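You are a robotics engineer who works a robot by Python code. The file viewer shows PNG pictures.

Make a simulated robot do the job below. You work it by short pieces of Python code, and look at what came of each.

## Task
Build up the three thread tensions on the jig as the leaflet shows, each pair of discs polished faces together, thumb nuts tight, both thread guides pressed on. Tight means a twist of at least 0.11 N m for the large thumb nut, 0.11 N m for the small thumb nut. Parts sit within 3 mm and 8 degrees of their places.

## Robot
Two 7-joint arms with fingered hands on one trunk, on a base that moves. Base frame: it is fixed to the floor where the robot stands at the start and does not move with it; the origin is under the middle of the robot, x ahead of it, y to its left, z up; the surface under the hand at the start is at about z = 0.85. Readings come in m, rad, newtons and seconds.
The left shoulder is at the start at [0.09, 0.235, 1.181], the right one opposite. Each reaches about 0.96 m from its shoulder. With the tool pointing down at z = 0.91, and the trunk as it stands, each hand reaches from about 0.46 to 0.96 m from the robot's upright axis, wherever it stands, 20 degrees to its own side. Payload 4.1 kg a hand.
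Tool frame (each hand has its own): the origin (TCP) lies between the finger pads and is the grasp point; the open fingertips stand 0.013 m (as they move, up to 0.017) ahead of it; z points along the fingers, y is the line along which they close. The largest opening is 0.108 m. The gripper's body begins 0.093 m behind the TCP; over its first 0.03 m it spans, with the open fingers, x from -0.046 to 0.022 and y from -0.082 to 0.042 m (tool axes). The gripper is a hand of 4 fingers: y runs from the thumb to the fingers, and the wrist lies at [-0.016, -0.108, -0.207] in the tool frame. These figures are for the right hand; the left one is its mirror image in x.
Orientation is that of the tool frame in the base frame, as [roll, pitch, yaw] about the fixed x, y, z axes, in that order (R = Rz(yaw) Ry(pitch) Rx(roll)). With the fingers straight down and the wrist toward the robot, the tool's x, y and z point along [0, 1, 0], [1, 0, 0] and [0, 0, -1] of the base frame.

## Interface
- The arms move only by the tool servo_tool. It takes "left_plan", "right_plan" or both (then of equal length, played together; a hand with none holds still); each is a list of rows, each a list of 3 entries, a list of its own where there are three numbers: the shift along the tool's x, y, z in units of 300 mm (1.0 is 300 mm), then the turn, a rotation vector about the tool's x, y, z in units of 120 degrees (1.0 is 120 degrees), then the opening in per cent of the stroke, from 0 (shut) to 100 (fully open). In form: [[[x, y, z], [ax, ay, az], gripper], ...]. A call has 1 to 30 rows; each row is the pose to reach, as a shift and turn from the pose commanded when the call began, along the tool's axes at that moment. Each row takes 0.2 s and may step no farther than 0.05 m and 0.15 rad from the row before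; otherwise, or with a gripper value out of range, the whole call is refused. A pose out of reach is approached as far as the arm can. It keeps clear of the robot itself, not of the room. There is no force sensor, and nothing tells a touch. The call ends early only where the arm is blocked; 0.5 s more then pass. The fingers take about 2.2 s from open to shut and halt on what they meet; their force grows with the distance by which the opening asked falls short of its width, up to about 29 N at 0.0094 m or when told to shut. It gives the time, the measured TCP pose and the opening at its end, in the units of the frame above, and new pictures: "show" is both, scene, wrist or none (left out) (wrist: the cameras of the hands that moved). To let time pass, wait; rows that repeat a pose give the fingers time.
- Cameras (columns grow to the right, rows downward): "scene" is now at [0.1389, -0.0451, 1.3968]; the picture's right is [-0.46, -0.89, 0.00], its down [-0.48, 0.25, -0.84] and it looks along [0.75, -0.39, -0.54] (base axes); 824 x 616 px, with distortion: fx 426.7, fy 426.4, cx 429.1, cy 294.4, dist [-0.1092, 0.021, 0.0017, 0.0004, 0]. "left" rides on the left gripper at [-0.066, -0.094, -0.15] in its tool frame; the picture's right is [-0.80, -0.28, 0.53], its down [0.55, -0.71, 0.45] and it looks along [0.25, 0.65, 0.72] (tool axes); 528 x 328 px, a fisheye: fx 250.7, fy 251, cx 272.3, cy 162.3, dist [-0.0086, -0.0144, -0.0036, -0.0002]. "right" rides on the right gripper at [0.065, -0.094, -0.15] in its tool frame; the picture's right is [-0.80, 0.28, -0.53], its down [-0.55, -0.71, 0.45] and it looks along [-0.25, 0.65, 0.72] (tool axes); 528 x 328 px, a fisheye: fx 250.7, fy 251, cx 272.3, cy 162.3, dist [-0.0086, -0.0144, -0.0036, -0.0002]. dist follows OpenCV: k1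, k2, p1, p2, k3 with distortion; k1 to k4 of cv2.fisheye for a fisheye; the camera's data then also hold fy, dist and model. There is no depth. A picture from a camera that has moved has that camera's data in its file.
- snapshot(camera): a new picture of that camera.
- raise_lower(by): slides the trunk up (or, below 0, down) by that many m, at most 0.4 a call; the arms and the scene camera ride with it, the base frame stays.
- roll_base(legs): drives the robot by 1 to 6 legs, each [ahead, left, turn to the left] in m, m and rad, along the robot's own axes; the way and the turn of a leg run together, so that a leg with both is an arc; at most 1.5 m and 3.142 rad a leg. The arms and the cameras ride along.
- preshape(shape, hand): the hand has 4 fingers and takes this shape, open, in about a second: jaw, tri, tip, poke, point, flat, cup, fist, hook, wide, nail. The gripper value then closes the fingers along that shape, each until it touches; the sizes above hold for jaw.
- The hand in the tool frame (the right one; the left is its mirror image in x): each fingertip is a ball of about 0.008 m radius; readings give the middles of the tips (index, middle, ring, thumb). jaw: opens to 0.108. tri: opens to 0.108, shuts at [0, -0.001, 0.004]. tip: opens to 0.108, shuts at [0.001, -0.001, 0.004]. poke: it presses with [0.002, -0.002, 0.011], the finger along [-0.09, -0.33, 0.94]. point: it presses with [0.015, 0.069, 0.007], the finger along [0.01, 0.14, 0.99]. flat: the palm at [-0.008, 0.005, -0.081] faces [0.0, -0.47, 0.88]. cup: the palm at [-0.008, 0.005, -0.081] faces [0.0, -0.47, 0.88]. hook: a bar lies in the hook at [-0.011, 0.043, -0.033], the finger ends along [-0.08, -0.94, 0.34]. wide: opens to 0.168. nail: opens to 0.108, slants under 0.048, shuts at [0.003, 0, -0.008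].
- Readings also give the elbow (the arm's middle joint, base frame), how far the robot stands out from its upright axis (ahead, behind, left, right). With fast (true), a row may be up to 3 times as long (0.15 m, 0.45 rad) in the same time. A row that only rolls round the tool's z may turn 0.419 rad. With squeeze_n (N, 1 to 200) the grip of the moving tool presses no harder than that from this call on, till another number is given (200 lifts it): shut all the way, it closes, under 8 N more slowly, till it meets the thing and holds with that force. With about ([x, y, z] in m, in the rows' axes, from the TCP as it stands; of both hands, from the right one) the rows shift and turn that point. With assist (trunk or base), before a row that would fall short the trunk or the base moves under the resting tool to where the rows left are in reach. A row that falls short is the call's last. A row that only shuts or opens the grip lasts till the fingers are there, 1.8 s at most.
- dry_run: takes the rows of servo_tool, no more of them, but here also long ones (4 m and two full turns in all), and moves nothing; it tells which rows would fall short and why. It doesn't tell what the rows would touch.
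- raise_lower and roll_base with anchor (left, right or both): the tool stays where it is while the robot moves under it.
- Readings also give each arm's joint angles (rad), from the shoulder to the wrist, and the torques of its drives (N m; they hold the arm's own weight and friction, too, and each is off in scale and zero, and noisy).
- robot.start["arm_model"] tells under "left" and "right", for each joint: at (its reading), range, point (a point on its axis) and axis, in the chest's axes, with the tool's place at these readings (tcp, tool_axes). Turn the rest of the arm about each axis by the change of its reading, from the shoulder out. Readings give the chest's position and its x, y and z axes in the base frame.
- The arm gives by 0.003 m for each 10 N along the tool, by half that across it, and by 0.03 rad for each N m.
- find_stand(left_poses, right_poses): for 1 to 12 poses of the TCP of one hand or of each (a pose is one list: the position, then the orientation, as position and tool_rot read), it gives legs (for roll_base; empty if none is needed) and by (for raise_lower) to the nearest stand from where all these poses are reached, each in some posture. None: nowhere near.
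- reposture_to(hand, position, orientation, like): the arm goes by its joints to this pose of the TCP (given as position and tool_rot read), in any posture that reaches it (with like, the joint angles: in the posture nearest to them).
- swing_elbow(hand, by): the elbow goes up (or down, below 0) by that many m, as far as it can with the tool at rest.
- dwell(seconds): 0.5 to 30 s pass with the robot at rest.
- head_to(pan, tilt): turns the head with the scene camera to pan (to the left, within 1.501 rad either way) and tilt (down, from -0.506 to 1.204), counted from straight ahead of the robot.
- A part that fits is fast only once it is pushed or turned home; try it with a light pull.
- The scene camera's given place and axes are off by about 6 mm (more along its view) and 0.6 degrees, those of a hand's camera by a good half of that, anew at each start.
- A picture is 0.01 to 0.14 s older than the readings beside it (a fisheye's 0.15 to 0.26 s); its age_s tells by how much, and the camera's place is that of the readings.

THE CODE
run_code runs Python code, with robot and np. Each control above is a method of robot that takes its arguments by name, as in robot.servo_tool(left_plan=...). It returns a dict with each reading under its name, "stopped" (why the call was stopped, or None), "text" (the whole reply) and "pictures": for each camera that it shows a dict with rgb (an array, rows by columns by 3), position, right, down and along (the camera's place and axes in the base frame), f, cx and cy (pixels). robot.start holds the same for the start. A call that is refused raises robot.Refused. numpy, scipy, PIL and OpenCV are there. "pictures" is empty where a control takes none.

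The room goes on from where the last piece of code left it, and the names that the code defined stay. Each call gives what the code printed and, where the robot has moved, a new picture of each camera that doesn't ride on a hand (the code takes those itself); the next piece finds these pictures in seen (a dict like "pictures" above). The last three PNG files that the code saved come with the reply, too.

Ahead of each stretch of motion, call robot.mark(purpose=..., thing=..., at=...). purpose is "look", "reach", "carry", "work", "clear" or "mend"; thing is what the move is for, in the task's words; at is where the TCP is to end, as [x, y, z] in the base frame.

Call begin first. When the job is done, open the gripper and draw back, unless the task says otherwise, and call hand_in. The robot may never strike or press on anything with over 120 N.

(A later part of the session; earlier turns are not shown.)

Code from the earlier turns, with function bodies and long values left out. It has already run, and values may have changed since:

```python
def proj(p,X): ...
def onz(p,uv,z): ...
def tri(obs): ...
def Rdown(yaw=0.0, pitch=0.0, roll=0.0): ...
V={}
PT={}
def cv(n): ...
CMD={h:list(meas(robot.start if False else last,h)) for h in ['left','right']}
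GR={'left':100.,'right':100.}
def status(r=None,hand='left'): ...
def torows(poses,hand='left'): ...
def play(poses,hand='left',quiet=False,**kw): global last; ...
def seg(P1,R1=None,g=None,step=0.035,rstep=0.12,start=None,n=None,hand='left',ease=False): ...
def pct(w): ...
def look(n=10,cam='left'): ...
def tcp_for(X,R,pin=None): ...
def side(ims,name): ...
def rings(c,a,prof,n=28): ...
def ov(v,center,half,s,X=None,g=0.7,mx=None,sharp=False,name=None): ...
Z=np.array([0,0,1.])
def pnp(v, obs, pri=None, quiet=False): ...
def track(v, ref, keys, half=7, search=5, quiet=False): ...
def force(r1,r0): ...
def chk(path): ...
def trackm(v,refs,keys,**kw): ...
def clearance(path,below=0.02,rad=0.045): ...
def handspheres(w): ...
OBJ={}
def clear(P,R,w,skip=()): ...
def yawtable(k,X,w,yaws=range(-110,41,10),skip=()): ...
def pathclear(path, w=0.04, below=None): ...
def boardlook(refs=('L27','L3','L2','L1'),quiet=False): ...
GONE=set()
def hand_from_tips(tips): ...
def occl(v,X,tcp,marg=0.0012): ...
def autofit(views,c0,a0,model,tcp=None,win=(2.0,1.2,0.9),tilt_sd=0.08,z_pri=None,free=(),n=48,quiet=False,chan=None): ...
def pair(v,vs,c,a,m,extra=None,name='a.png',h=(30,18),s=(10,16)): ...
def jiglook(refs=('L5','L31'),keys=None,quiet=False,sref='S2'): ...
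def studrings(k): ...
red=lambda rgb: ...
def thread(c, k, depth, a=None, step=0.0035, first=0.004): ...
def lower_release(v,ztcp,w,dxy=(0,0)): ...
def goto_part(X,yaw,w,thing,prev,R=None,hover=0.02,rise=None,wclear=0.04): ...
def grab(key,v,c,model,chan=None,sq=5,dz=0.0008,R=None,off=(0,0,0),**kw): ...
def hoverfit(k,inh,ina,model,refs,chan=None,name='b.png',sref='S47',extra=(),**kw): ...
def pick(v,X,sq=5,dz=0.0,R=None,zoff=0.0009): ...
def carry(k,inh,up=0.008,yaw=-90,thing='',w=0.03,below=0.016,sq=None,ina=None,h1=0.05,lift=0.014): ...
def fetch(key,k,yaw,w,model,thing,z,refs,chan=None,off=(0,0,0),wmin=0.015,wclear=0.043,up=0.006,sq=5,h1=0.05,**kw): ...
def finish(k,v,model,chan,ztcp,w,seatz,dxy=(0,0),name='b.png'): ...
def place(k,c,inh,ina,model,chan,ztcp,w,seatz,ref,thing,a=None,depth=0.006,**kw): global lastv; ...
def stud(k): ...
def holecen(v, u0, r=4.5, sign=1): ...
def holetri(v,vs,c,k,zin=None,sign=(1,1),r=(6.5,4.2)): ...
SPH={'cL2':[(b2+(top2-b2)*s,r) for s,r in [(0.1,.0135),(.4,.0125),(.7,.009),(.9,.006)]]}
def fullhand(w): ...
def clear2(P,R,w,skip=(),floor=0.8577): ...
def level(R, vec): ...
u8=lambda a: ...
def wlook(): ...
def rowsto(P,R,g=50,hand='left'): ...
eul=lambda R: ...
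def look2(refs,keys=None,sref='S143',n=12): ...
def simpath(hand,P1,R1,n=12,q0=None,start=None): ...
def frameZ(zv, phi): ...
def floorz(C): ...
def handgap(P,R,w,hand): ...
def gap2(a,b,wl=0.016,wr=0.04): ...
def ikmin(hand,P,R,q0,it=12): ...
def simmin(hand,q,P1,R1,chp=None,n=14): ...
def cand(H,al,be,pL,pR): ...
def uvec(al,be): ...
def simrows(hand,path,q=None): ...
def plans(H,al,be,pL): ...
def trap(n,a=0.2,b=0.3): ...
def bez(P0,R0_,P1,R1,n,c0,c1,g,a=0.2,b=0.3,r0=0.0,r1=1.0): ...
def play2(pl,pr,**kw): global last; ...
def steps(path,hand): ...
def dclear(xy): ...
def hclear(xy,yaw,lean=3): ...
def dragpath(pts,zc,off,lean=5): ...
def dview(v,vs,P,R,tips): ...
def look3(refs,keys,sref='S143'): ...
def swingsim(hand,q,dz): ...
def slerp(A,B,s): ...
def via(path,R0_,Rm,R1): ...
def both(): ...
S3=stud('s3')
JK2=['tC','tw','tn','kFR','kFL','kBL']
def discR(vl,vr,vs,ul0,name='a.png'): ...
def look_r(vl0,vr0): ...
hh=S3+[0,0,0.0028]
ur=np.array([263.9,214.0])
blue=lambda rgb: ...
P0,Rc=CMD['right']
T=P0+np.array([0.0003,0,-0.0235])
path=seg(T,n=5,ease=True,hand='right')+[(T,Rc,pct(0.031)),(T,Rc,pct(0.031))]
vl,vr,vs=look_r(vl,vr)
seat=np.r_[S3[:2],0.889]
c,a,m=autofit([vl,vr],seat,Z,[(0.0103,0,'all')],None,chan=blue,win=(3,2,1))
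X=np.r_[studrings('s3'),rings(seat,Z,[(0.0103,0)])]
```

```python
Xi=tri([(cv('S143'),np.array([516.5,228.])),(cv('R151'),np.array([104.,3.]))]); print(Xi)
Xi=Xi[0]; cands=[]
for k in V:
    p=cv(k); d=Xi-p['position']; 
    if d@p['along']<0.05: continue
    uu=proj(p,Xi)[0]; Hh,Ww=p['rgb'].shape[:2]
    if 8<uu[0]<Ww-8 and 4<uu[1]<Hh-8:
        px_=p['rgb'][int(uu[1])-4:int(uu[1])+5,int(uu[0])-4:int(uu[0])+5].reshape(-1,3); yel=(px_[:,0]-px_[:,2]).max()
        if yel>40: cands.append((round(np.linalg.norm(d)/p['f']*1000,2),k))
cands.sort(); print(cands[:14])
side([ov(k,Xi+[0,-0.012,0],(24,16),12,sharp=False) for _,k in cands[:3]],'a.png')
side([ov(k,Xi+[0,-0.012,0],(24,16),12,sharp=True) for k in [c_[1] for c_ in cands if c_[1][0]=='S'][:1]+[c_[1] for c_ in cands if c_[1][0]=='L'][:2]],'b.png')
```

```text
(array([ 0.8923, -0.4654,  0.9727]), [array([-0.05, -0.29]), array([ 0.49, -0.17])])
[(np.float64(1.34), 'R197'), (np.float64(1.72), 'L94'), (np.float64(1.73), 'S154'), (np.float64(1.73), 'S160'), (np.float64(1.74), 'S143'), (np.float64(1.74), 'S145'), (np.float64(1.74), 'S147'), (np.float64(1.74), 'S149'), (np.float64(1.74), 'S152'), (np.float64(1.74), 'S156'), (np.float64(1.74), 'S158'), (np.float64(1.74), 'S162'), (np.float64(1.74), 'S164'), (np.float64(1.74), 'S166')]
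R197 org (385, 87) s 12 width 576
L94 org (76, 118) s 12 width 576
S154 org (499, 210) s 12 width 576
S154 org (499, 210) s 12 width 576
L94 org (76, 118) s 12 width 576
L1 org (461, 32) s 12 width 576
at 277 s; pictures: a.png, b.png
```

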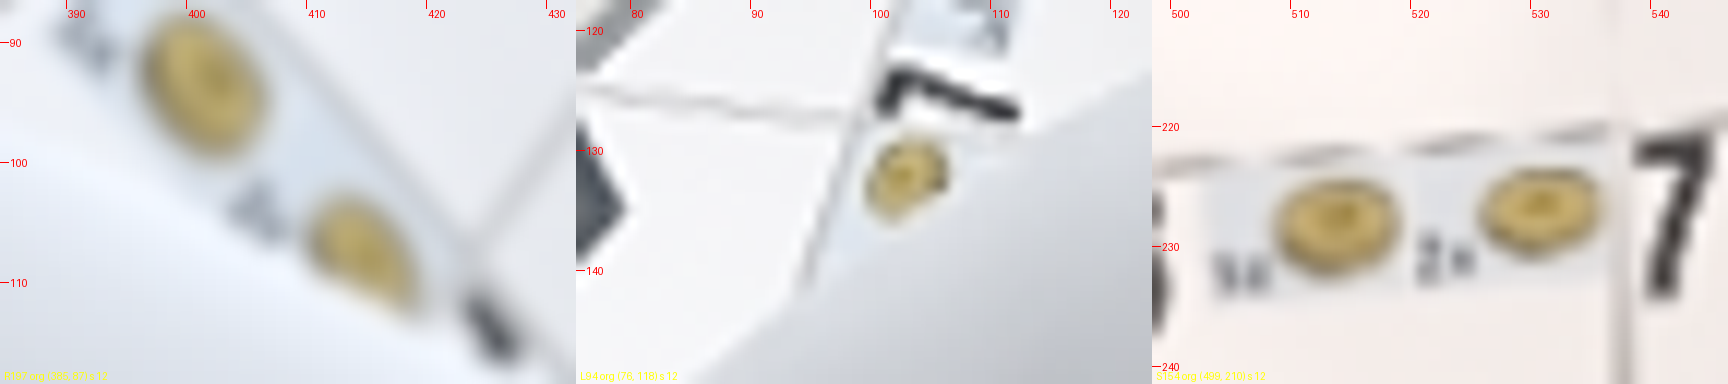

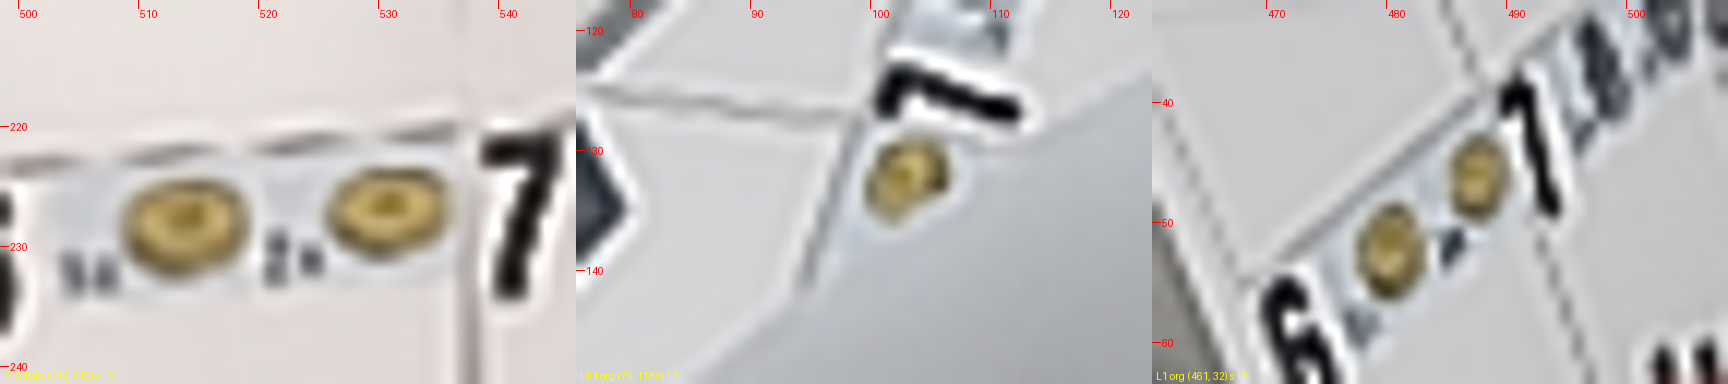

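```python
OBJ['nS']=(np.array([0.8212,-0.0272]),0.010,0.874)
W1=np.array([0.9111,-0.1355,0.865]); PINW=np.array([0.0,-0.001,0.006])
for yaw in (-70,-80,-90,-100):
    R_=Rdown(yaw); T=np.r_[tcp_for(W1,R_,PINW)[:2],0.8695]; print(yaw,[(k,float(x)) for k,x in clear2(T,R_,0.038,skip=('wL1',))])
Rw=Rdown(-85); TW=np.r_[tcp_for(W1,Rw,PINW)[:2],0.892]
P0,R0_=CMD['right']
pr=[(P0+[0,0,dz],R0_,GR['right']) for dz in (0.006,0.018,0.034,0.05)]
pr+=bez(pr[-1][0],R0_,[0.67,-0.62,1.07],R0_,10,np.array([0,0,0.05]),np.array([0,0.05,0]),GR['right'],a=0.05)
P0l,R0l=CMD['left']
pl=bez(P0l,R0l,TW,Rw,13,np.array([0.03,0.02,0]),np.array([0,0,0.06]),pct(0.038)); pl+=[pl[-1]]
print(steps(pl,'left'),steps(pr,'right'),np.round(simrows('left',pl)[1:5],2),np.round(simrows('right',pr)[1:5],2),simrows('right',pr)[5])
d=robot.dry_run(left_plan=torows(pl),right_plan=torows(pr,'right'))['text']; print(d[:60]); assert 'every row' in d
robot.mark(purpose='reach',thing='large washer',at=[*TW[:2],0.871])
r=play2(pl,pr,squeeze_n=5)
v,vs,P,R,tips=look2(['L142','L144','L148'])
yel=lambda rgb: (rgb[...,0]*0.5+rgb[...,1]*0.5-rgb[...,2])[...,None]
MW=[(0.014,0,'far'),(0.0035,0,'all',('left',))]
c,a,m=autofit([v,vs],W1,Z,MW,(P,R),tilt_sd=0.02,free=[(1,0)])
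pair(v,vs,c,a,m,h=(36,20),s=(10,16),name='a.png')
```

```text
-70 [('peg24', 3.8), ('pin24', 5.5), ('cL2', 6.4)]
-80 [('nL1', 5.9), ('peg24', 7.9), ('cL2', 9.5)]
-90 [('nL1', 3.3), ('peg23', 10.7), ('cS', 12.3)]
-100 [('nL1', 3.1), ('peg23', 6.3), ('cS', 9.1)]
(0.021, 0.027) (0.034, 0.0) [0.   0.74 0.83 1.11] [0.   0.27 0.39 1.13] [ 0.3103 -0.8522  1.2893]
every row is in reach
left fingertips at the last pose, as n
t=280.6 P=[ 0.9097 -0.1361  0.8924] yaw=-85.1 dP(mm)=[-1.5  0.4  0.4] dR(mrad)=[-4.  3. -1.] w=0.038 stopped=None
  tips [[-0.0002, 0.0264, 0.0053], [0.0089, -0.0041, -0.0515], [0.0272, -0.0071, -0.06], [0.0018, -0.0273, 0.0029]] 
  q [1.192, 0.702, -0.984, 1.293, 1.773, -1.176, -0.799] elbow [0.6105, 0.1419, 1.1096] tau [17.85, 6.35, 10.15, 1.89, -0.15, 0.64, 0.16]
t=280.6 P=[ 0.6703 -0.6193  1.0727] yaw=-0.1 dP(mm)=[0.3 0.7 2.7] dR(mrad)=[ 4. -1. -2.] w=0.0297 stopped=None
  tips [[0.0, 0.0235, 0.0044], [-0.0087, -0.0048, -0.0508], [-0.0264, -0.0084, -0.0603], [-0.0022, -0.0238, 0.0024]] 
  q [0.981, 1.838, -0.777, 2.135, -1.642, 1.065, -2.412] elbow [0.3044, -0.853, 1.2933] tau [8.59, 9.57, 7.7, -2.05, 0.44, -0.31, -0.01]
view L199
L199 dv [ 1.5 -0.4 -0.4 -0.2 -0.2  0.6] res {'wL1': [-0.1, -0.1], 'wL2': [-0.1, 0.1], 'nL1': [0.2, 0.0]}
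view S200
tcp [ 0.91   -0.136   0.8938] [-1.2  0.5  1.8] tips [[0.912003284010601, -0.16239128741560754, 0.8886341532400044], [0.9094877924714232, -0.10870032887326136, 0.8907325509907633]]
fit [ 0.9104 -0.1351  0.866 ] tilt [-1.5 -0.8] rms 0.2 sd [0.2 0.2 0.3 1.2 1.1] n {('L199', 0): 17, ('L199', 1): 13, ('S200', 0): 15} model [[14.0, 0.0], [3.5, 0.0]]
L199 org (257, 182) s 10 width 720
S200 org (311, 263) s 16 width 640
at 281 s; pictures: scene, a.png
```

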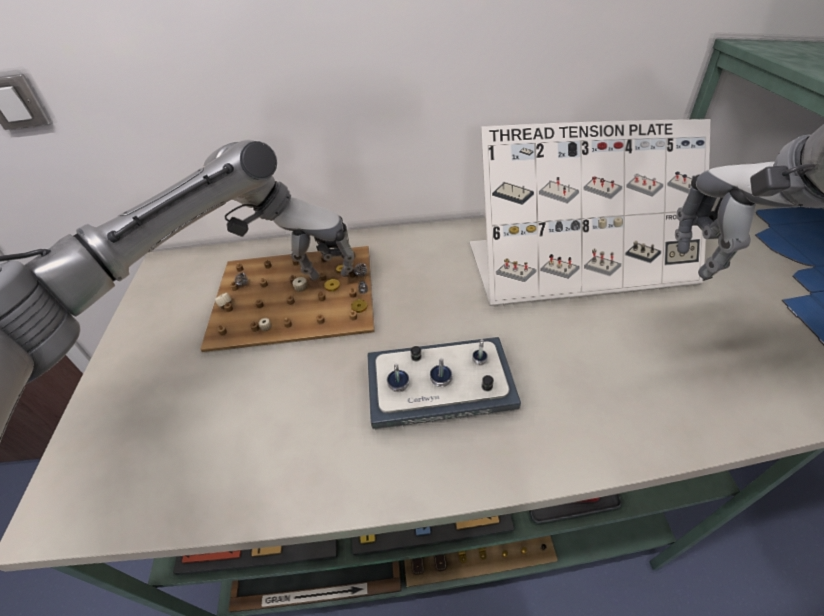

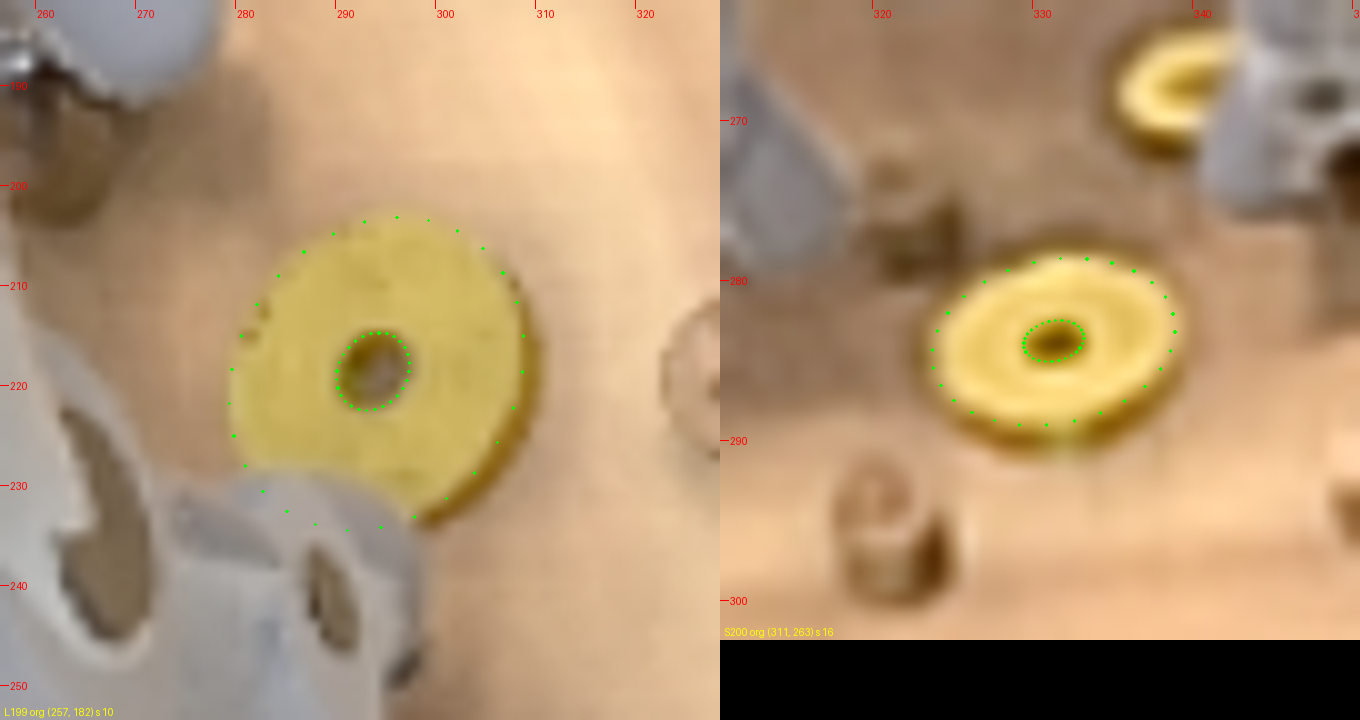

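```python
def down_pinch(X,P,R,zc,sq=5,pin=(0.0,-0.0012,0.006),lift=(0.003,0.007,0.011,0.012),Rn=None,minw=0.008):
    Rc=CMD['left'][1]; g=GR['left']
    if Rn is not None: R=Rn@Rc.T@R; Rc=Rn
    T=tcp_for(X,R,np.array(pin))-(P-CMD['left'][0]); T[2]=zc
    path=seg(T,Rc,n=4,ease=True); path=[(np.r_[T[:2],p_[0][2]] if i else p_[0],Rc if i else p_[1],g) for i,p_ in enumerate(path)]
    r=play(path+[(T,Rc,g),(T,Rc,0)],squeeze_n=sq)
    if lift and r['left_grip_width']>minw: r=play([(T+[0,0,dz],Rc,0) for dz in lift+(lift[-1],)],squeeze_n=sq)
    return r
v0=v; r=down_pinch(c,P,R,0.8708,minw=0.018); GONE.add('wL1'); OBJ.pop('wL1')
v,vs,P,R,tips=look2([v0,'L144'])
c,a,m=autofit([v,vs],P+R@np.array([0,-0.001,0.007]),Z,MW,(P,R)); inh=R.T@(c-P); ina=R.T@a; print((inh*1000).round(1),ina)
pair(v,vs,c,a,m,h=(36,20),s=(10,16),name='a.png')
```

```text
t=282.7 P=[ 0.9092 -0.1367  0.8708] yaw=-85.1 dP(mm)=[-2.5 -0.   0. ] dR(mrad)=[-4.  3. -1.] w=0.021 stopped=None
  tips [[-0.0004, 0.0163, 0.0039], [0.0089, -0.0041, -0.0515], [0.0272, -0.0071, -0.06], [0.001, -0.0195, 0.0027]] 
  q [1.169, 0.679, -0.988, 1.265, 1.759, -1.161, -0.826] elbow [0.6097, 0.1347, 1.0974] tau [17.02, 5.13, 8.21, 1.55, -0.19, 0.45, 0.16]
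t=284.2 P=[ 0.9103 -0.1375  0.8809] yaw=-85.1 dP(mm)=[-1.4 -0.8 -1.9] dR(mrad)=[-4.  3. -1.] w=0.0095 stopped=None
  tips [[-0.0011, 0.0114, 0.0043], [0.0089, -0.0041, -0.0515], [0.0272, -0.0071, -0.06], [0.0004, -0.0133, 0.0023]] 
  q [1.18, 0.686, -0.983, 1.276, 1.761, -1.173, -0.812] elbow [0.6111, 0.1404, 1.1027] tau [17.97, 6.46, 9.73, 2.14, -0.14, 0.6, 0.19]
view L201
L201 dv [-0.5  0.2  0.   0.3 -0.1 -0.6] res {'wL2': [0.4, -0.0], 'nL1': [-0.2, 0.1], 'nS': [-0.1, -0.1]}
view S202
tcp [ 0.9105 -0.1373  0.883 ] [-1.2 -0.6  0.2] tips [[0.9103606582209275, -0.1487437588844817, 0.8787705634015575], [0.9098195613650774, -0.12399413395882872, 0.8806422685685337]]
fit [ 0.9168 -0.1493  0.8605] tilt [-5.2 -4.7] rms 0.28 sd [0.5 0.5 1.  2.9 5.7] n {('L201', 0): 3, ('L201', 1): 5, ('S202', 0): 5} model 
[ 5.3 12.4 22.5] [-0.0977  0.0791 -0.9921]
L201 org (245, 170) s 10 width 720
S202 org (319, 263) s 16 width 640
at 284 s; pictures: scene, a.png
```

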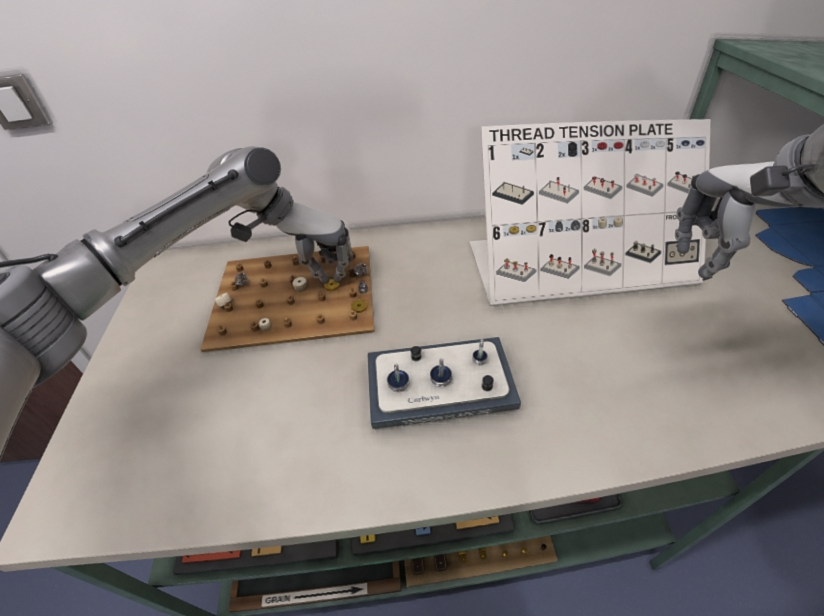

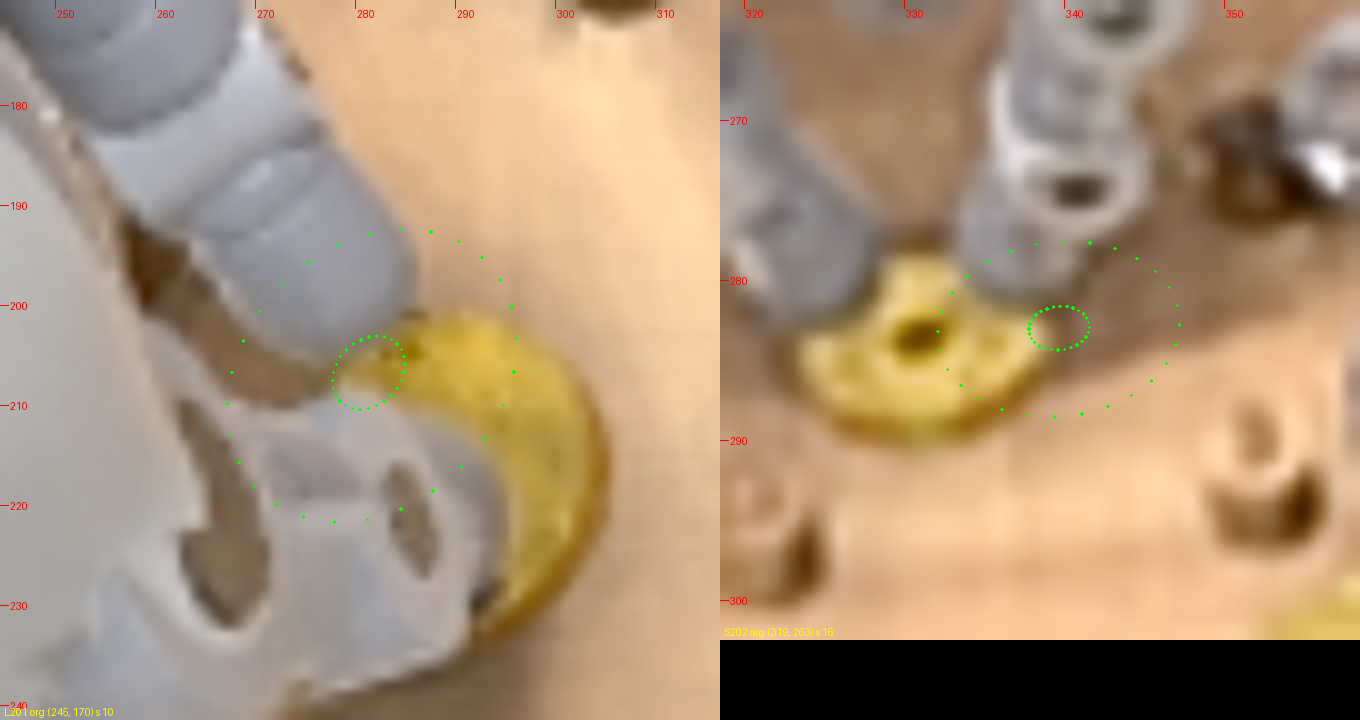

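```python
GONE.discard('wL1')
def nailspheres(w):
    ht=w*500+9; hi=w*500+7
    th=np.array([[0,-ht,-8.5,7.5],[0,-(ht+24),-16.5,7.5],[0,-(ht+24),-48,9],[0,-45,-90,16]],float)
    ix=np.array([[0,hi,-8,6.5],[0,hi+15,-18,7],[0,hi+25,-40,8.5],[-5,35,-80,10]],float); out=[]
    for c_ in (th,ix):
        for a_,b_ in zip(c_[:-1],c_[1:]): out+=list(np.linspace(a_,b_,6))
    out+=[[s*4,-(ht+24),-16.5,7] for s in (-1,1)]+[[s*2,hi+15,-18,6.5] for s in (-1,1)]
    return np.r_[np.array(out)/1000,fullhand(w)[-12:]]
def clearn(P,R,w,skip=(),n=3):
    S=nailspheres(w); C=P+S[:,:3]@R.T; res={}
    for k,(xy,r,z) in OBJ.items():
        if k in skip: continue
        dh=np.maximum(np.linalg.norm(C[:,:2]-xy,axis=1)-r,0); dz=np.maximum(C[:,2]-z,0); res[k]=(np.hypot(dh,dz)-S[:,3]).min()
    for k,l in SPH.items():
        if k in skip: continue
        res[k]=min((np.linalg.norm(C-c_,axis=1)-r-S[:,3]).min() for c_,r in l)
    return [(k,round(float(x)*1000,1)) for k,x in sorted(res.items(),key=lambda t:t[1])[:n]]
us,_=holecen(vs,(330.8,283.5),3,-1); W1=onz(cv(vs),us,0.8653)[0]; print(W1)
OBJ['wL1']=(W1[:2],0.0142,0.865)
for key,X,w in [('wL1',W1,0.034),('wL2',PT['wL2'],0.034),('wS',PT['wS'],0.026)]:
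    print(key)
    for yaw in range(-130,41,10):
        R_=Rdown(yaw); T=np.r_[tcp_for(X,R_,np.array([-0.001,-0.001,0]))[:2],0.859]; cl=clearn(T,R_,w,skip=(key,)+(('wL1','wL2') if key=='wS' else ()),n=2)
        if cl[0][1]>-2: print('  ',yaw,cl)
```

```text
[ 0.9122 -0.1347  0.8653]
wL1
   -70 [('pin24', -0.2), ('nL1', 0.0)]
   -50 [('pin24', -1.0), ('peg24', 1.6)]
   0 [('peg13', 0.9), ('peg23', 3.3)]
   10 [('peg23', -1.0), ('pin23', 3.0)]
wL2
   -130 [('peg14', 2.6), ('pin14', 6.6)]
   -120 [('peg14', 7.4), ('pin14', 11.4)]
   -110 [('peg14', 11.8), ('peg13', 12.6)]
   -100 [('peg13', 14.1), ('peg14', 16.1)]
   -90 [('peg04', 14.5), ('peg03', 15.3)]
   -80 [('peg03', 10.6), ('peg04', 10.8)]
   -70 [('peg04', 6.9), ('peg03', 9.1)]
   -60 [('peg04', 2.9), ('pin04', 6.9)]
   -50 [('peg04', -1.3), ('pin04', 2.7)]
   40 [('peg14', 0.7), ('pin14', 4.0)]
wS
   -80 [('peg23', 1.8), ('cL2', 2.3)]
   -40 [('pin34', -0.8), ('peg23', -0.7)]
   -20 [('pin34', 0.2), ('peg34', 2.3)]
   -10 [('peg34', 5.3), ('pin34', 5.3)]
   0 [('peg34', 10.0), ('peg24', 10.0)]
   10 [('peg24', 6.4), ('pin24', 10.4)]
   20 [('peg24', 2.4), ('pin24', 6.4)]
at 284 s; pictures: none, as the robot has not moved
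```

```python
res=[]
for yaw in list(range(-78,-44,2))+list(range(-8,12,2)):
    for dx in (-0.0015,0,0.0015):
        for dy in (-0.002,0,0.002):
            R_=Rdown(yaw); T=np.r_[tcp_for(W1,R_,np.array([-0.001+dx,-0.001+dy,0]))[:2],0.859]
            cl=min(clearn(T,R_,0.032,skip=('wL1',),n=1)+clearn(T,R_,0.022,skip=('wL1',),n=1),key=lambda t:t[1]); res.append((cl[1],yaw,dx,dy,cl[0]))
res.sort(reverse=True); print(res[:25])
side([ov('L199',(330,225),(100,95),5,X=[np.r_[OBJ[k][0],0.873] for k in OBJ if k.startswith('peg')]+[PT['nL1']])],'a.png')
```

```text
[(3.5, 2, 0.0015, 0, 'peg13'), (3.5, 2, 0.0015, -0.002, 'peg13'), (3.3, 2, 0.0015, 0.002, 'peg13'), (3.0, 4, 0.0015, 0.002, 'peg23'), (3.0, 4, 0.0015, 0, 'peg23'), (3.0, 4, 0.0015, -0.002, 'peg23'), (2.5, 0, 0.0015, 0, 'peg13'), (2.5, 0, 0.0015, -0.002, 'peg13'), (2.4, -48, -0.0015, 0.002, 'peg13'), (2.2, 6, 0.0015, 0.002, 'peg23'), (2.2, 6, 0.0015, 0, 'peg23'), (2.2, 6, 0.0015, -0.002, 'peg23'), (2.2, 0, 0.0015, 0.002, 'peg13'), (2.2, -50, -0.0015, 0.002, 'pin24'), (2.1, 2, 0, 0, 'peg13'), (2.1, 2, 0, -0.002, 'peg13'), (2.0, -68, 0.0015, 0.002, 'pin24'), (1.8, 2, 0, 0.002, 'peg13'), (1.7, -48, -0.0015, 0, 'pin24'), (1.6, -46, -0.0015, -0.002, 'peg13'), (1.6, -70, 0.0015, 0, 'pin24'), (1.5, 4, 0, 0.002, 'peg23'), (1.5, 4, 0, 0, 'peg23'), (1.5, 4, 0, -0.002, 'peg23'), (1.5, -52, -0.0015, 0.002, 'pin24')]
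L199 org (230, 130) s 5 width 1000
at 284 s; pictures: a.png
```

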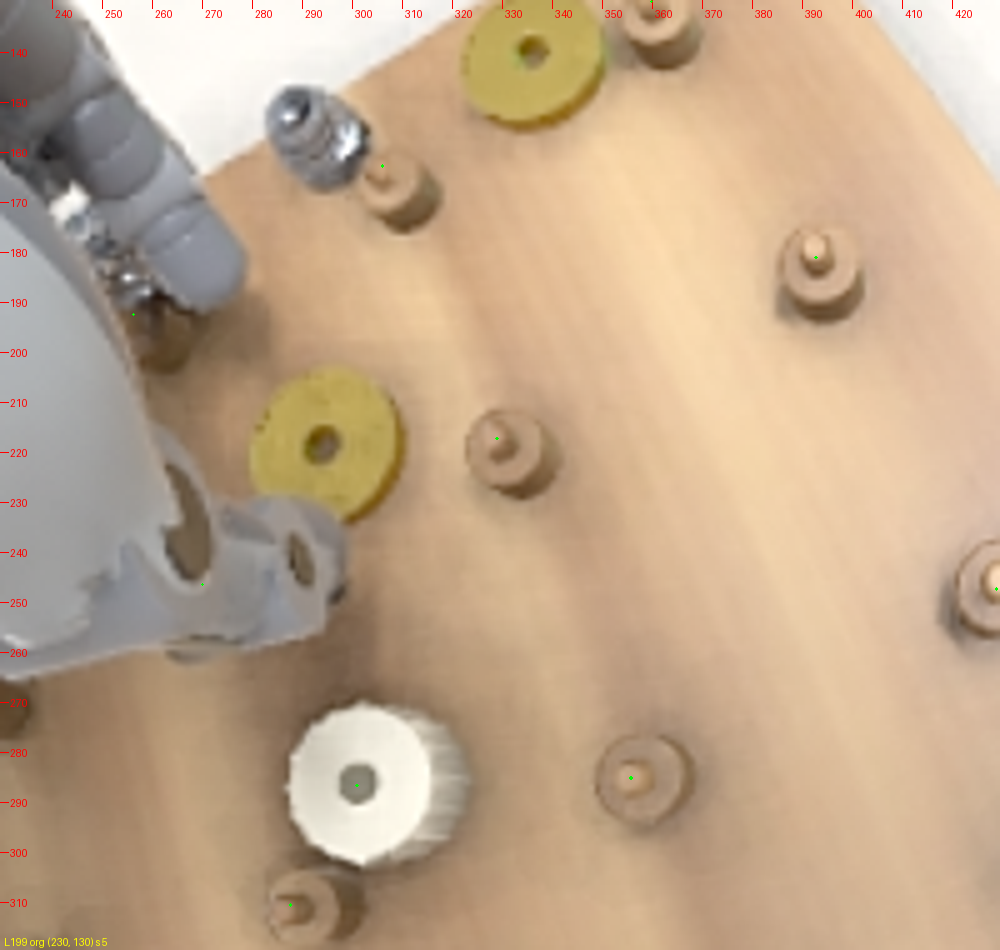

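```python
P0,R0_=CMD['left']; RN=Rdown(-68); PINN=np.array([0.0005,0.001,0.0])
robot.mark(purpose='mend',thing='large washer: grip it anew with the nails',at=[*W1[:2],0.859])
play(seg([P0[0],P0[1],0.909],n=3,ease=True),quiet=True)
last=robot.preshape(shape='nail',hand='left'); GR['left']=100
T=np.r_[tcp_for(W1,RN,PINN)[:2]+[0.001,0.0003],0.876]; g=pct(0.033)
P0=CMD['left'][0]
path=[(P0+(T-P0)*s,slerp(R0_,RN,s),g) for s in (0.0,0.03,0.1,0.22,0.4,0.62,0.82,0.95,1,1)]
assert chk(path); play(path,squeeze_n=5)
v,vs,P,R,tips=look2(['L199','L144'],keys=['wL2','nL1','nS','wS'])
c,a,m=autofit([v,vs],W1,Z,MW,(P,R),tilt_sd=0.02)
side([ov(v,c,(70,75),6,X=np.r_[rings(c,a,m),tips]),ov(vs,c,(36,28),14,X=np.r_[rings(c,a,m),tips],sharp=True)],'a.png')
```

```text
10 every row is in reach
t=290.6 P=[ 0.9108 -0.1328  0.8759] yaw=-68.1 dP(mm)=[-1.5  0.9 -0.1] dR(mrad)=[-3.  3. -1.] w=0.0331 stopped=None
  tips [[-0.0003, 0.0243, -0.0073], [0.0088, -0.0042, -0.0511], [0.0271, -0.0077, -0.0597], [0.0006, -0.0249, -0.0087]] 
  q [1.143, 0.764, -1.051, 1.457, 1.576, -0.983, -0.391] elbow [0.5944, 0.1648, 1.0992] tau [17.36, 6.67, 11.24, 1.59, -0.45, 1.03, 0.23]
view L203
L203 dv [ 0.8 -0.1 -0.9  0.9 -0.4 -2. ] res {'wL2': [0.4, 0.2], 'nL1': [-0.3, -0.2]}
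view S204
tcp [ 0.9112 -0.1338  0.8768] [-1.2 -0.1  0.8] tips [[0.9199164802670277, -0.15646620027633892, 0.8841640061083813], [0.902493900887032, -0.11044167973474255, 0.885431774487827]]
fit [ 0.9112 -0.1344  0.8663] tilt [-1.1 -0.5] rms 0.21 sd [0.2 0.2 0.4 1.  0.9] n {('L203', 0): 22, ('L203', 1): 14, ('S204', 0): 15} model 
L203 org (213, 135) s 6 width 840
S204 org (294, 255) s 14 width 1008
at 291 s; pictures: scene, a.png
```

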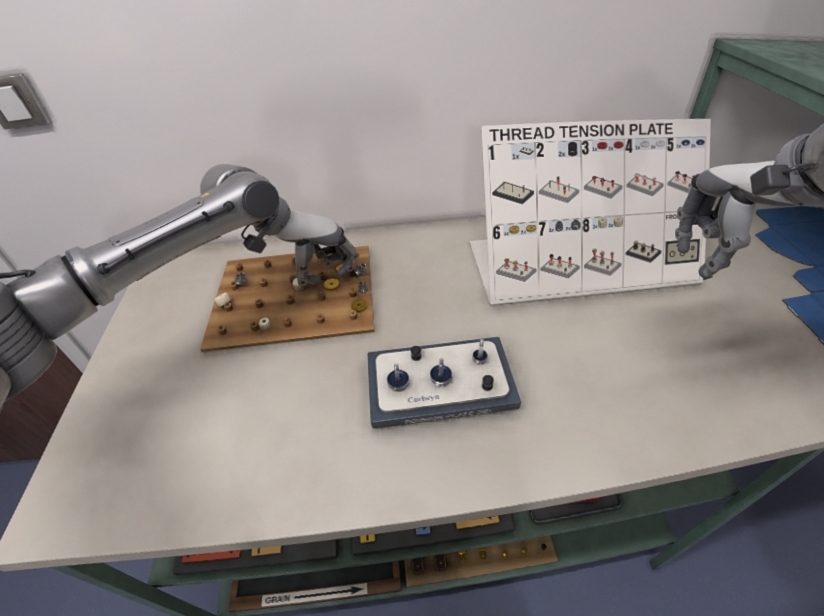

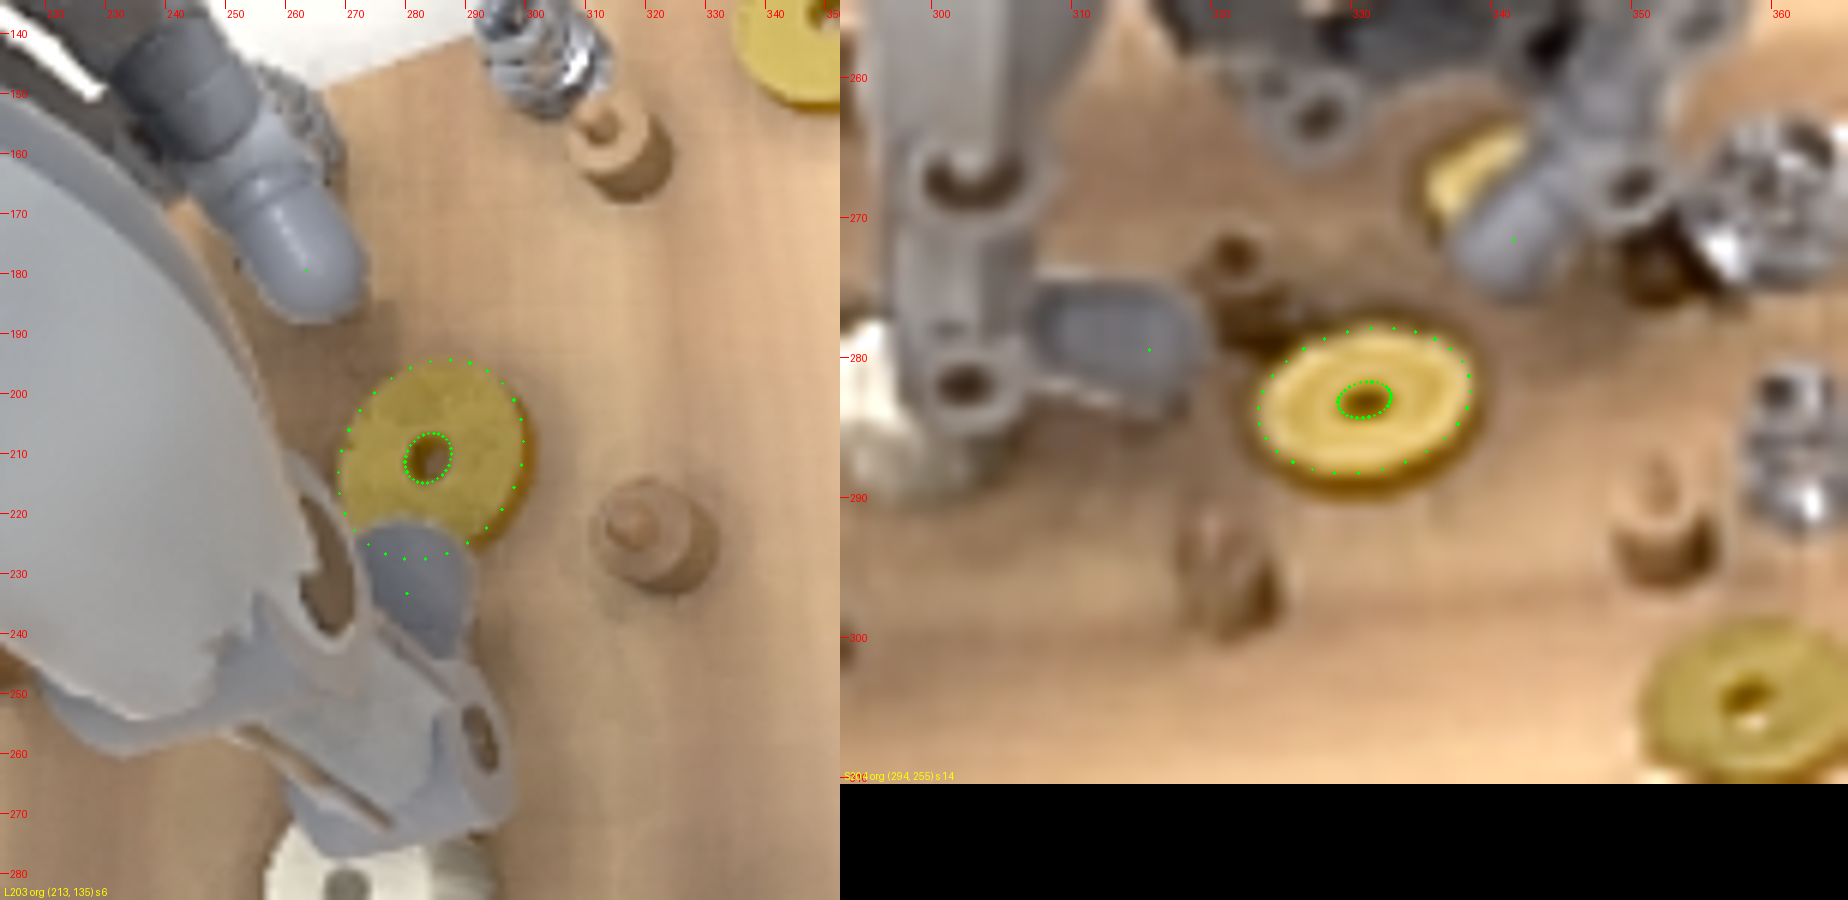

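```python
r0=last; r=down_pinch(c,P,R,0.8568,pin=(0.0002,0.0,0.0),lift=None); print(force(r,r0))
v,vs,P,R,tips=look2([v,'L144'],keys=['wL2','nL1','nS','wS'])
c,a,m=autofit([v,vs],c,Z,MW,(P,R)); print((R.T@(c-P)*1000).round(1))
side([ov(v,c,(50,50),8,X=np.r_[rings(c,a,m),tips]),ov(vs,c,(32,25),16,X=np.r_[tips],sharp=True)],'a.png')
```

```text
t=292.4 P=[ 0.911  -0.1344  0.8602] yaw=-68.1 dP(mm)=[-1.1 -0.   3.4] dR(mrad)=[-5.  2. -2.] w=0.0228 stopped=None
  tips [[-0.0026, 0.0185, -0.0077], [0.0088, -0.0042, -0.0511], [0.0271, -0.0077, -0.0597], [0.0003, -0.02, -0.0097]] 
  q [1.133, 0.75, -1.072, 1.435, 1.578, -0.951, -0.412] elbow [0.5965, 0.1614, 1.0912] tau [15.34, 6.28, 7.3, 1.09, -0.49, -0.22, 0.13]
[-2.3  2.4 -4.1]
view L205
L205 dv [ 0.   0.3 -1.3  0.1  0.1  0. ] res {'wL2': [-0.0, 0.0], 'nL1': [0.0, -0.0]}
view S206
tcp [ 0.9112 -0.1354  0.8601] [-0.9 -1.   3.3] tips [[0.9157470523356579, -0.15344323628205572, 0.8679845177048539], [0.9040372941445743, -0.11663531367742698, 0.8696332737929436]]
fit [ 0.911  -0.1346  0.8664] tilt [-2.1 -0. ] rms 0.2 sd [0.4 0.3 0.5 1.4 1.4] n {('L205', 0): 9, ('L205', 1): 14, ('S206', 0): 9} model 
[ 0.  -0.8 -6.3]
L205 org (222, 155) s 8 width 800
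S206 org (298, 258) s 16 width 1024
at 292 s; pictures: scene, a.png
```

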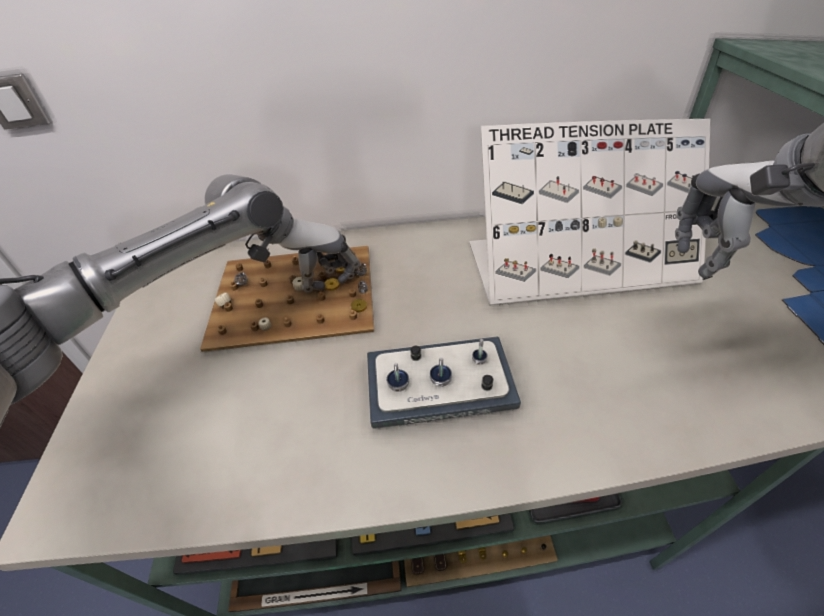

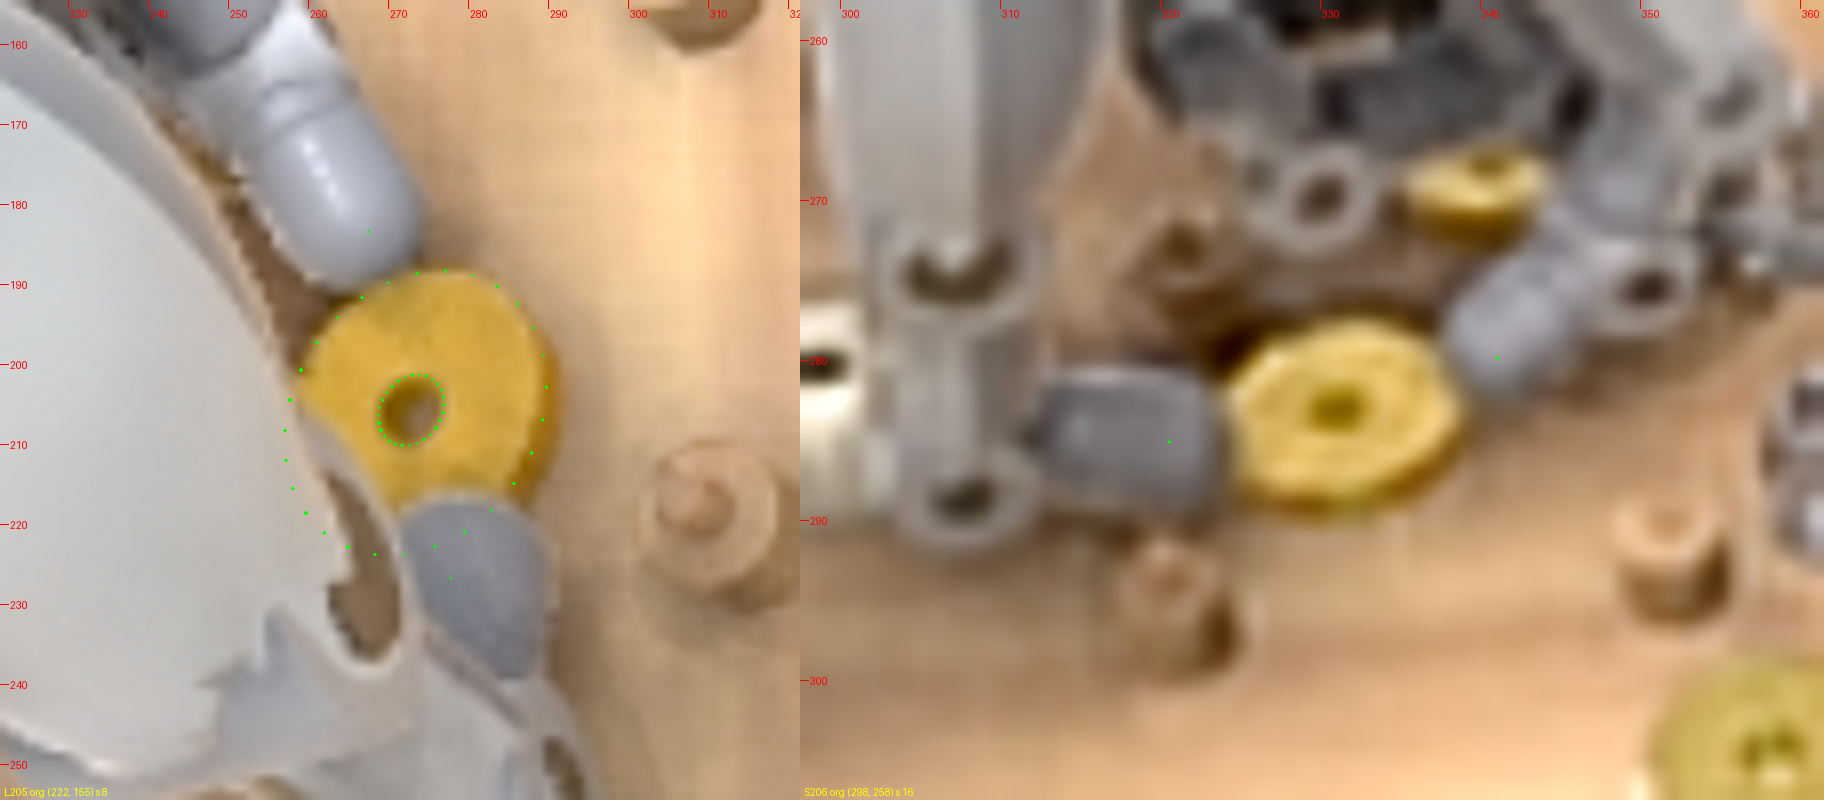

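```python
T,Rc=CMD['left']; u0=holecen(v,proj(cv(v),c)[0],7,-1)[0]
r=play([(T+[0,0,dz],Rc,0) for dz in (0.004,0.010,0.016,0.018,0.018)],squeeze_n=5); GONE.add('wL1'); OBJ.pop('wL1',None)
v,vs,P,R,tips=look2([v,'L203'],keys=['wL2','nL1','nS','wS']); print(u0,holecen(v,u0,7,-1)[0])
c,a,m=autofit([v,vs],P+R@np.array([0,-0.0008,-0.0055]),Z,MW,(P,R),win=(3,2,1)); inh=R.T@(c-P); ina=R.T@a; print((inh*1000).round(1),ina)
side([ov(v,c,(50,50),8,X=np.r_[rings(c,a,m),tips]),ov(vs,c,(32,25),16,X=np.r_[rings(c,a,m[:1]),tips],sharp=True)],'a.png')
```

```text
t=293.8 P=[ 0.91   -0.1341  0.874 ] yaw=-68.1 dP(mm)=[-2.1  0.3 -0.8] dR(mrad)=[-2.  4. -2.] w=0.0209 stopped=None
  tips [[-0.0023, 0.0184, -0.007], [0.0084, -0.0043, -0.0581], [0.0268, -0.0063, -0.066], [0.0002, -0.0191, -0.0092]] 
  q [1.148, 0.766, -1.063, 1.457, 1.583, -0.974, -0.389] elbow [0.5937, 0.1649, 1.1045] tau [18.22, 5.57, 11.12, 1.37, -0.45, 0.97, 0.2]
view L207
L207 dv [ 0.2  0.4 -2.   0.3  1.   0.3] res {'wL2': [-0.1, -0.2], 'nL1': [-0.2, -0.0], 'wS': [1.6, 0.4]}
view S208
tcp [ 0.9102 -0.1342  0.8753] [-1.9  0.1  0.5] tips [[0.9149773235359615, -0.15212890550483, 0.8823413127902026], [0.9032606552002389, -0.11641076503075783, 0.88440870829787]]
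[272.6902 205.9208] [274.585  207.1167]
fit [ 0.9099 -0.1327  0.8808] tilt [ 4.  -0.2] rms 0.35 sd [0.5 0.4 0.7 1.9 1.7] n {('L207', 0): 9, ('L207', 1): 12, ('S208', 0): 8} model 
[ 0.2 -1.5 -5.5] [ 0.0573  0.0324 -0.9978]
L207 org (223, 157) s 8 width 800
S208 org (296, 252) s 16 width 1024
at 294 s; pictures: scene, a.png
```

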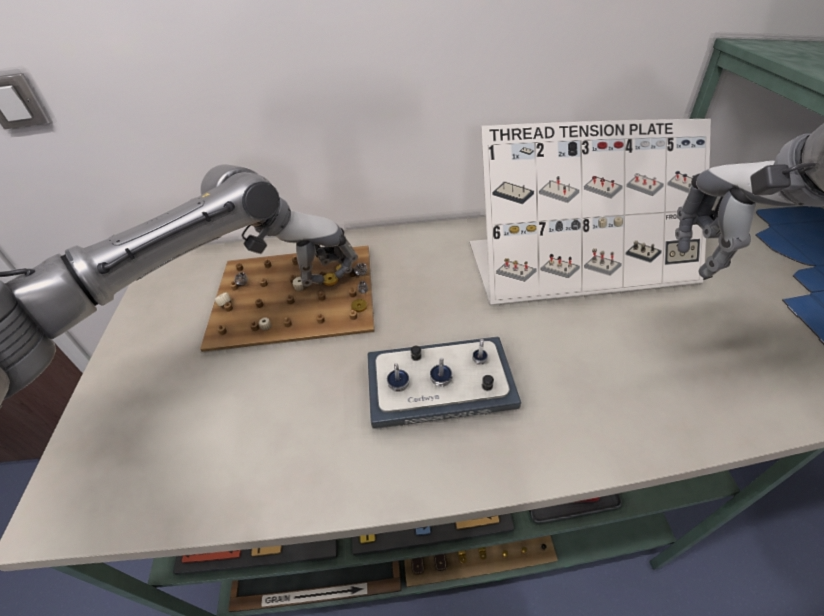

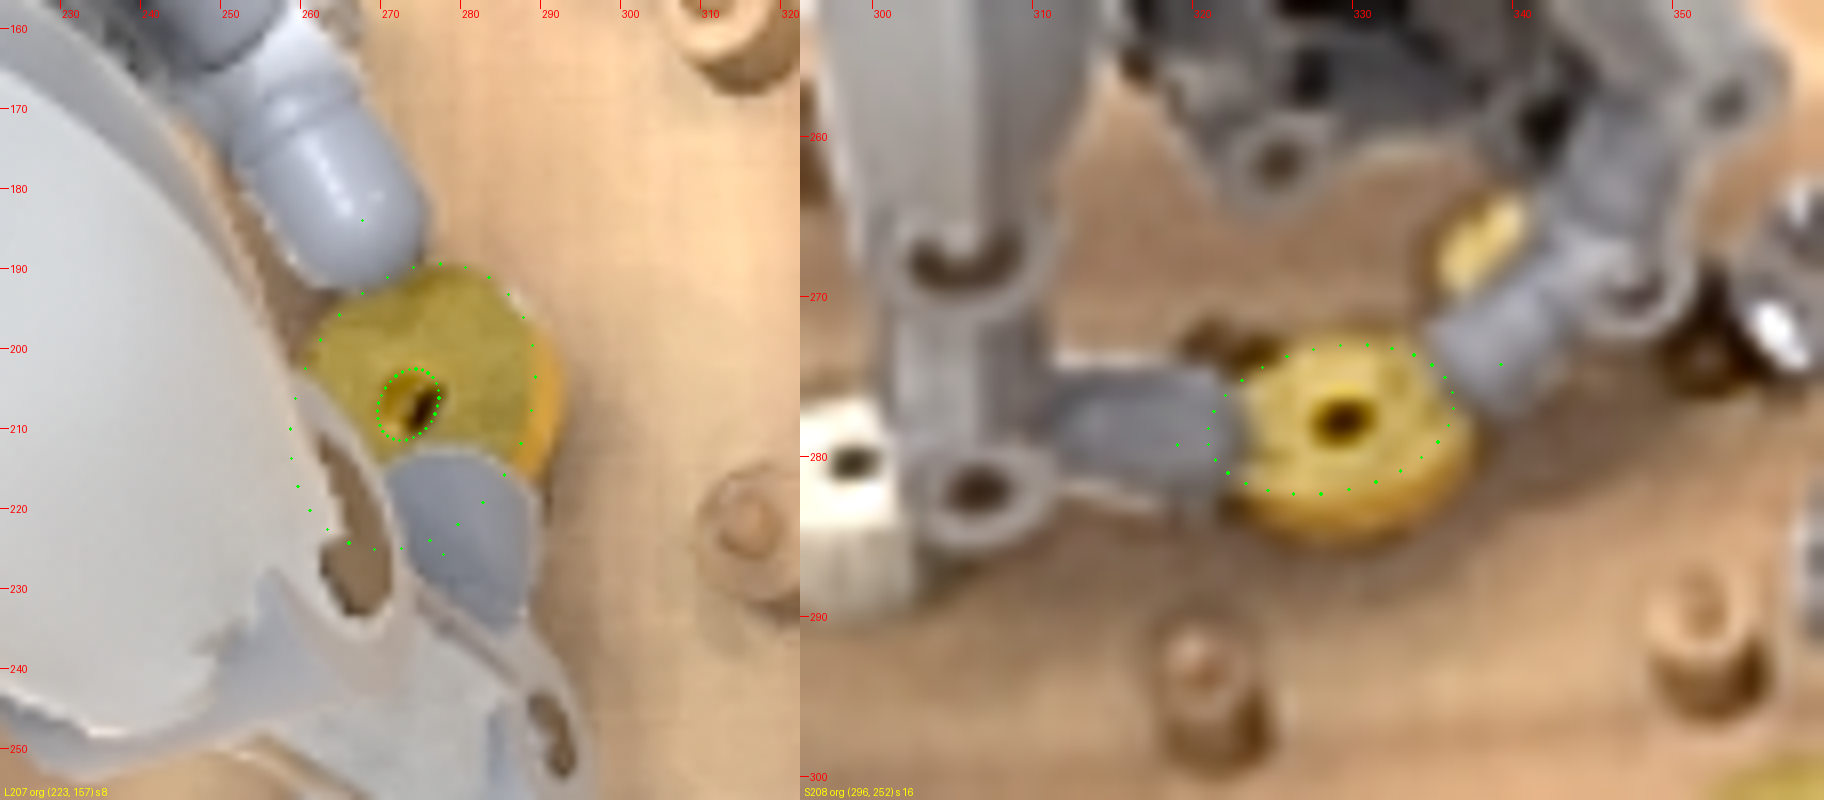

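```python
u0=holecen(v,(274.5,207),7,-1)[0]; us0=holecen(vs,(329.3,277.7),3,-1)[0]
last=robot.dwell(seconds=1.5); status()
v,vs,P,R,tips=look2([v,'L203'],keys=['wL2','nL1','nS']); print(u0,holecen(v,u0,7,-1)[0],us0,holecen(vs,us0,3,-1)[0])
side([ov(v,c,(40,40),10,sharp=True),ov(vs,c,(26,22),18,sharp=True)],'a.png')
```

```text
t=295.3 P=[ 0.91   -0.1341  0.874 ] yaw=-68.1 dP(mm)=[-2.1  0.3 -0.8] dR(mrad)=[-2.  4. -2.] w=0.0209 stopped=None
  tips [[-0.0023, 0.0184, -0.007], [0.0084, -0.0043, -0.0581], [0.0268, -0.0063, -0.066], [0.0002, -0.0191, -0.0092]] 
  q [1.148, 0.766, -1.063, 1.457, 1.583, -0.974, -0.389] elbow [0.5937, 0.1649, 1.1045] tau [17.44, 5.7, 11.05, 1.29, -0.42, 0.95, 0.17]
view L209
L209 dv [ 0.1  0.3 -2.   0.2  0.1  0. ] res {'wL2': [-0.0, 0.0], 'nL1': [0.0, -0.0]}
view S210
tcp [ 0.9103 -0.1344  0.8754] [-1.9 -0.   0.6] tips [[0.9150309849062918, -0.1522440992571504, 0.8824654396024633], [0.9033222369176369, -0.1165219479131115, 0.8845082621331181]]
[274.6533 207.1606] [274.2855 207.2177] [329.5044 277.9246] [329.6283 277.8523]
L209 org (233, 167) s 10 width 800
S210 org (302, 255) s 18 width 936
at 295 s; pictures: scene, a.png
```

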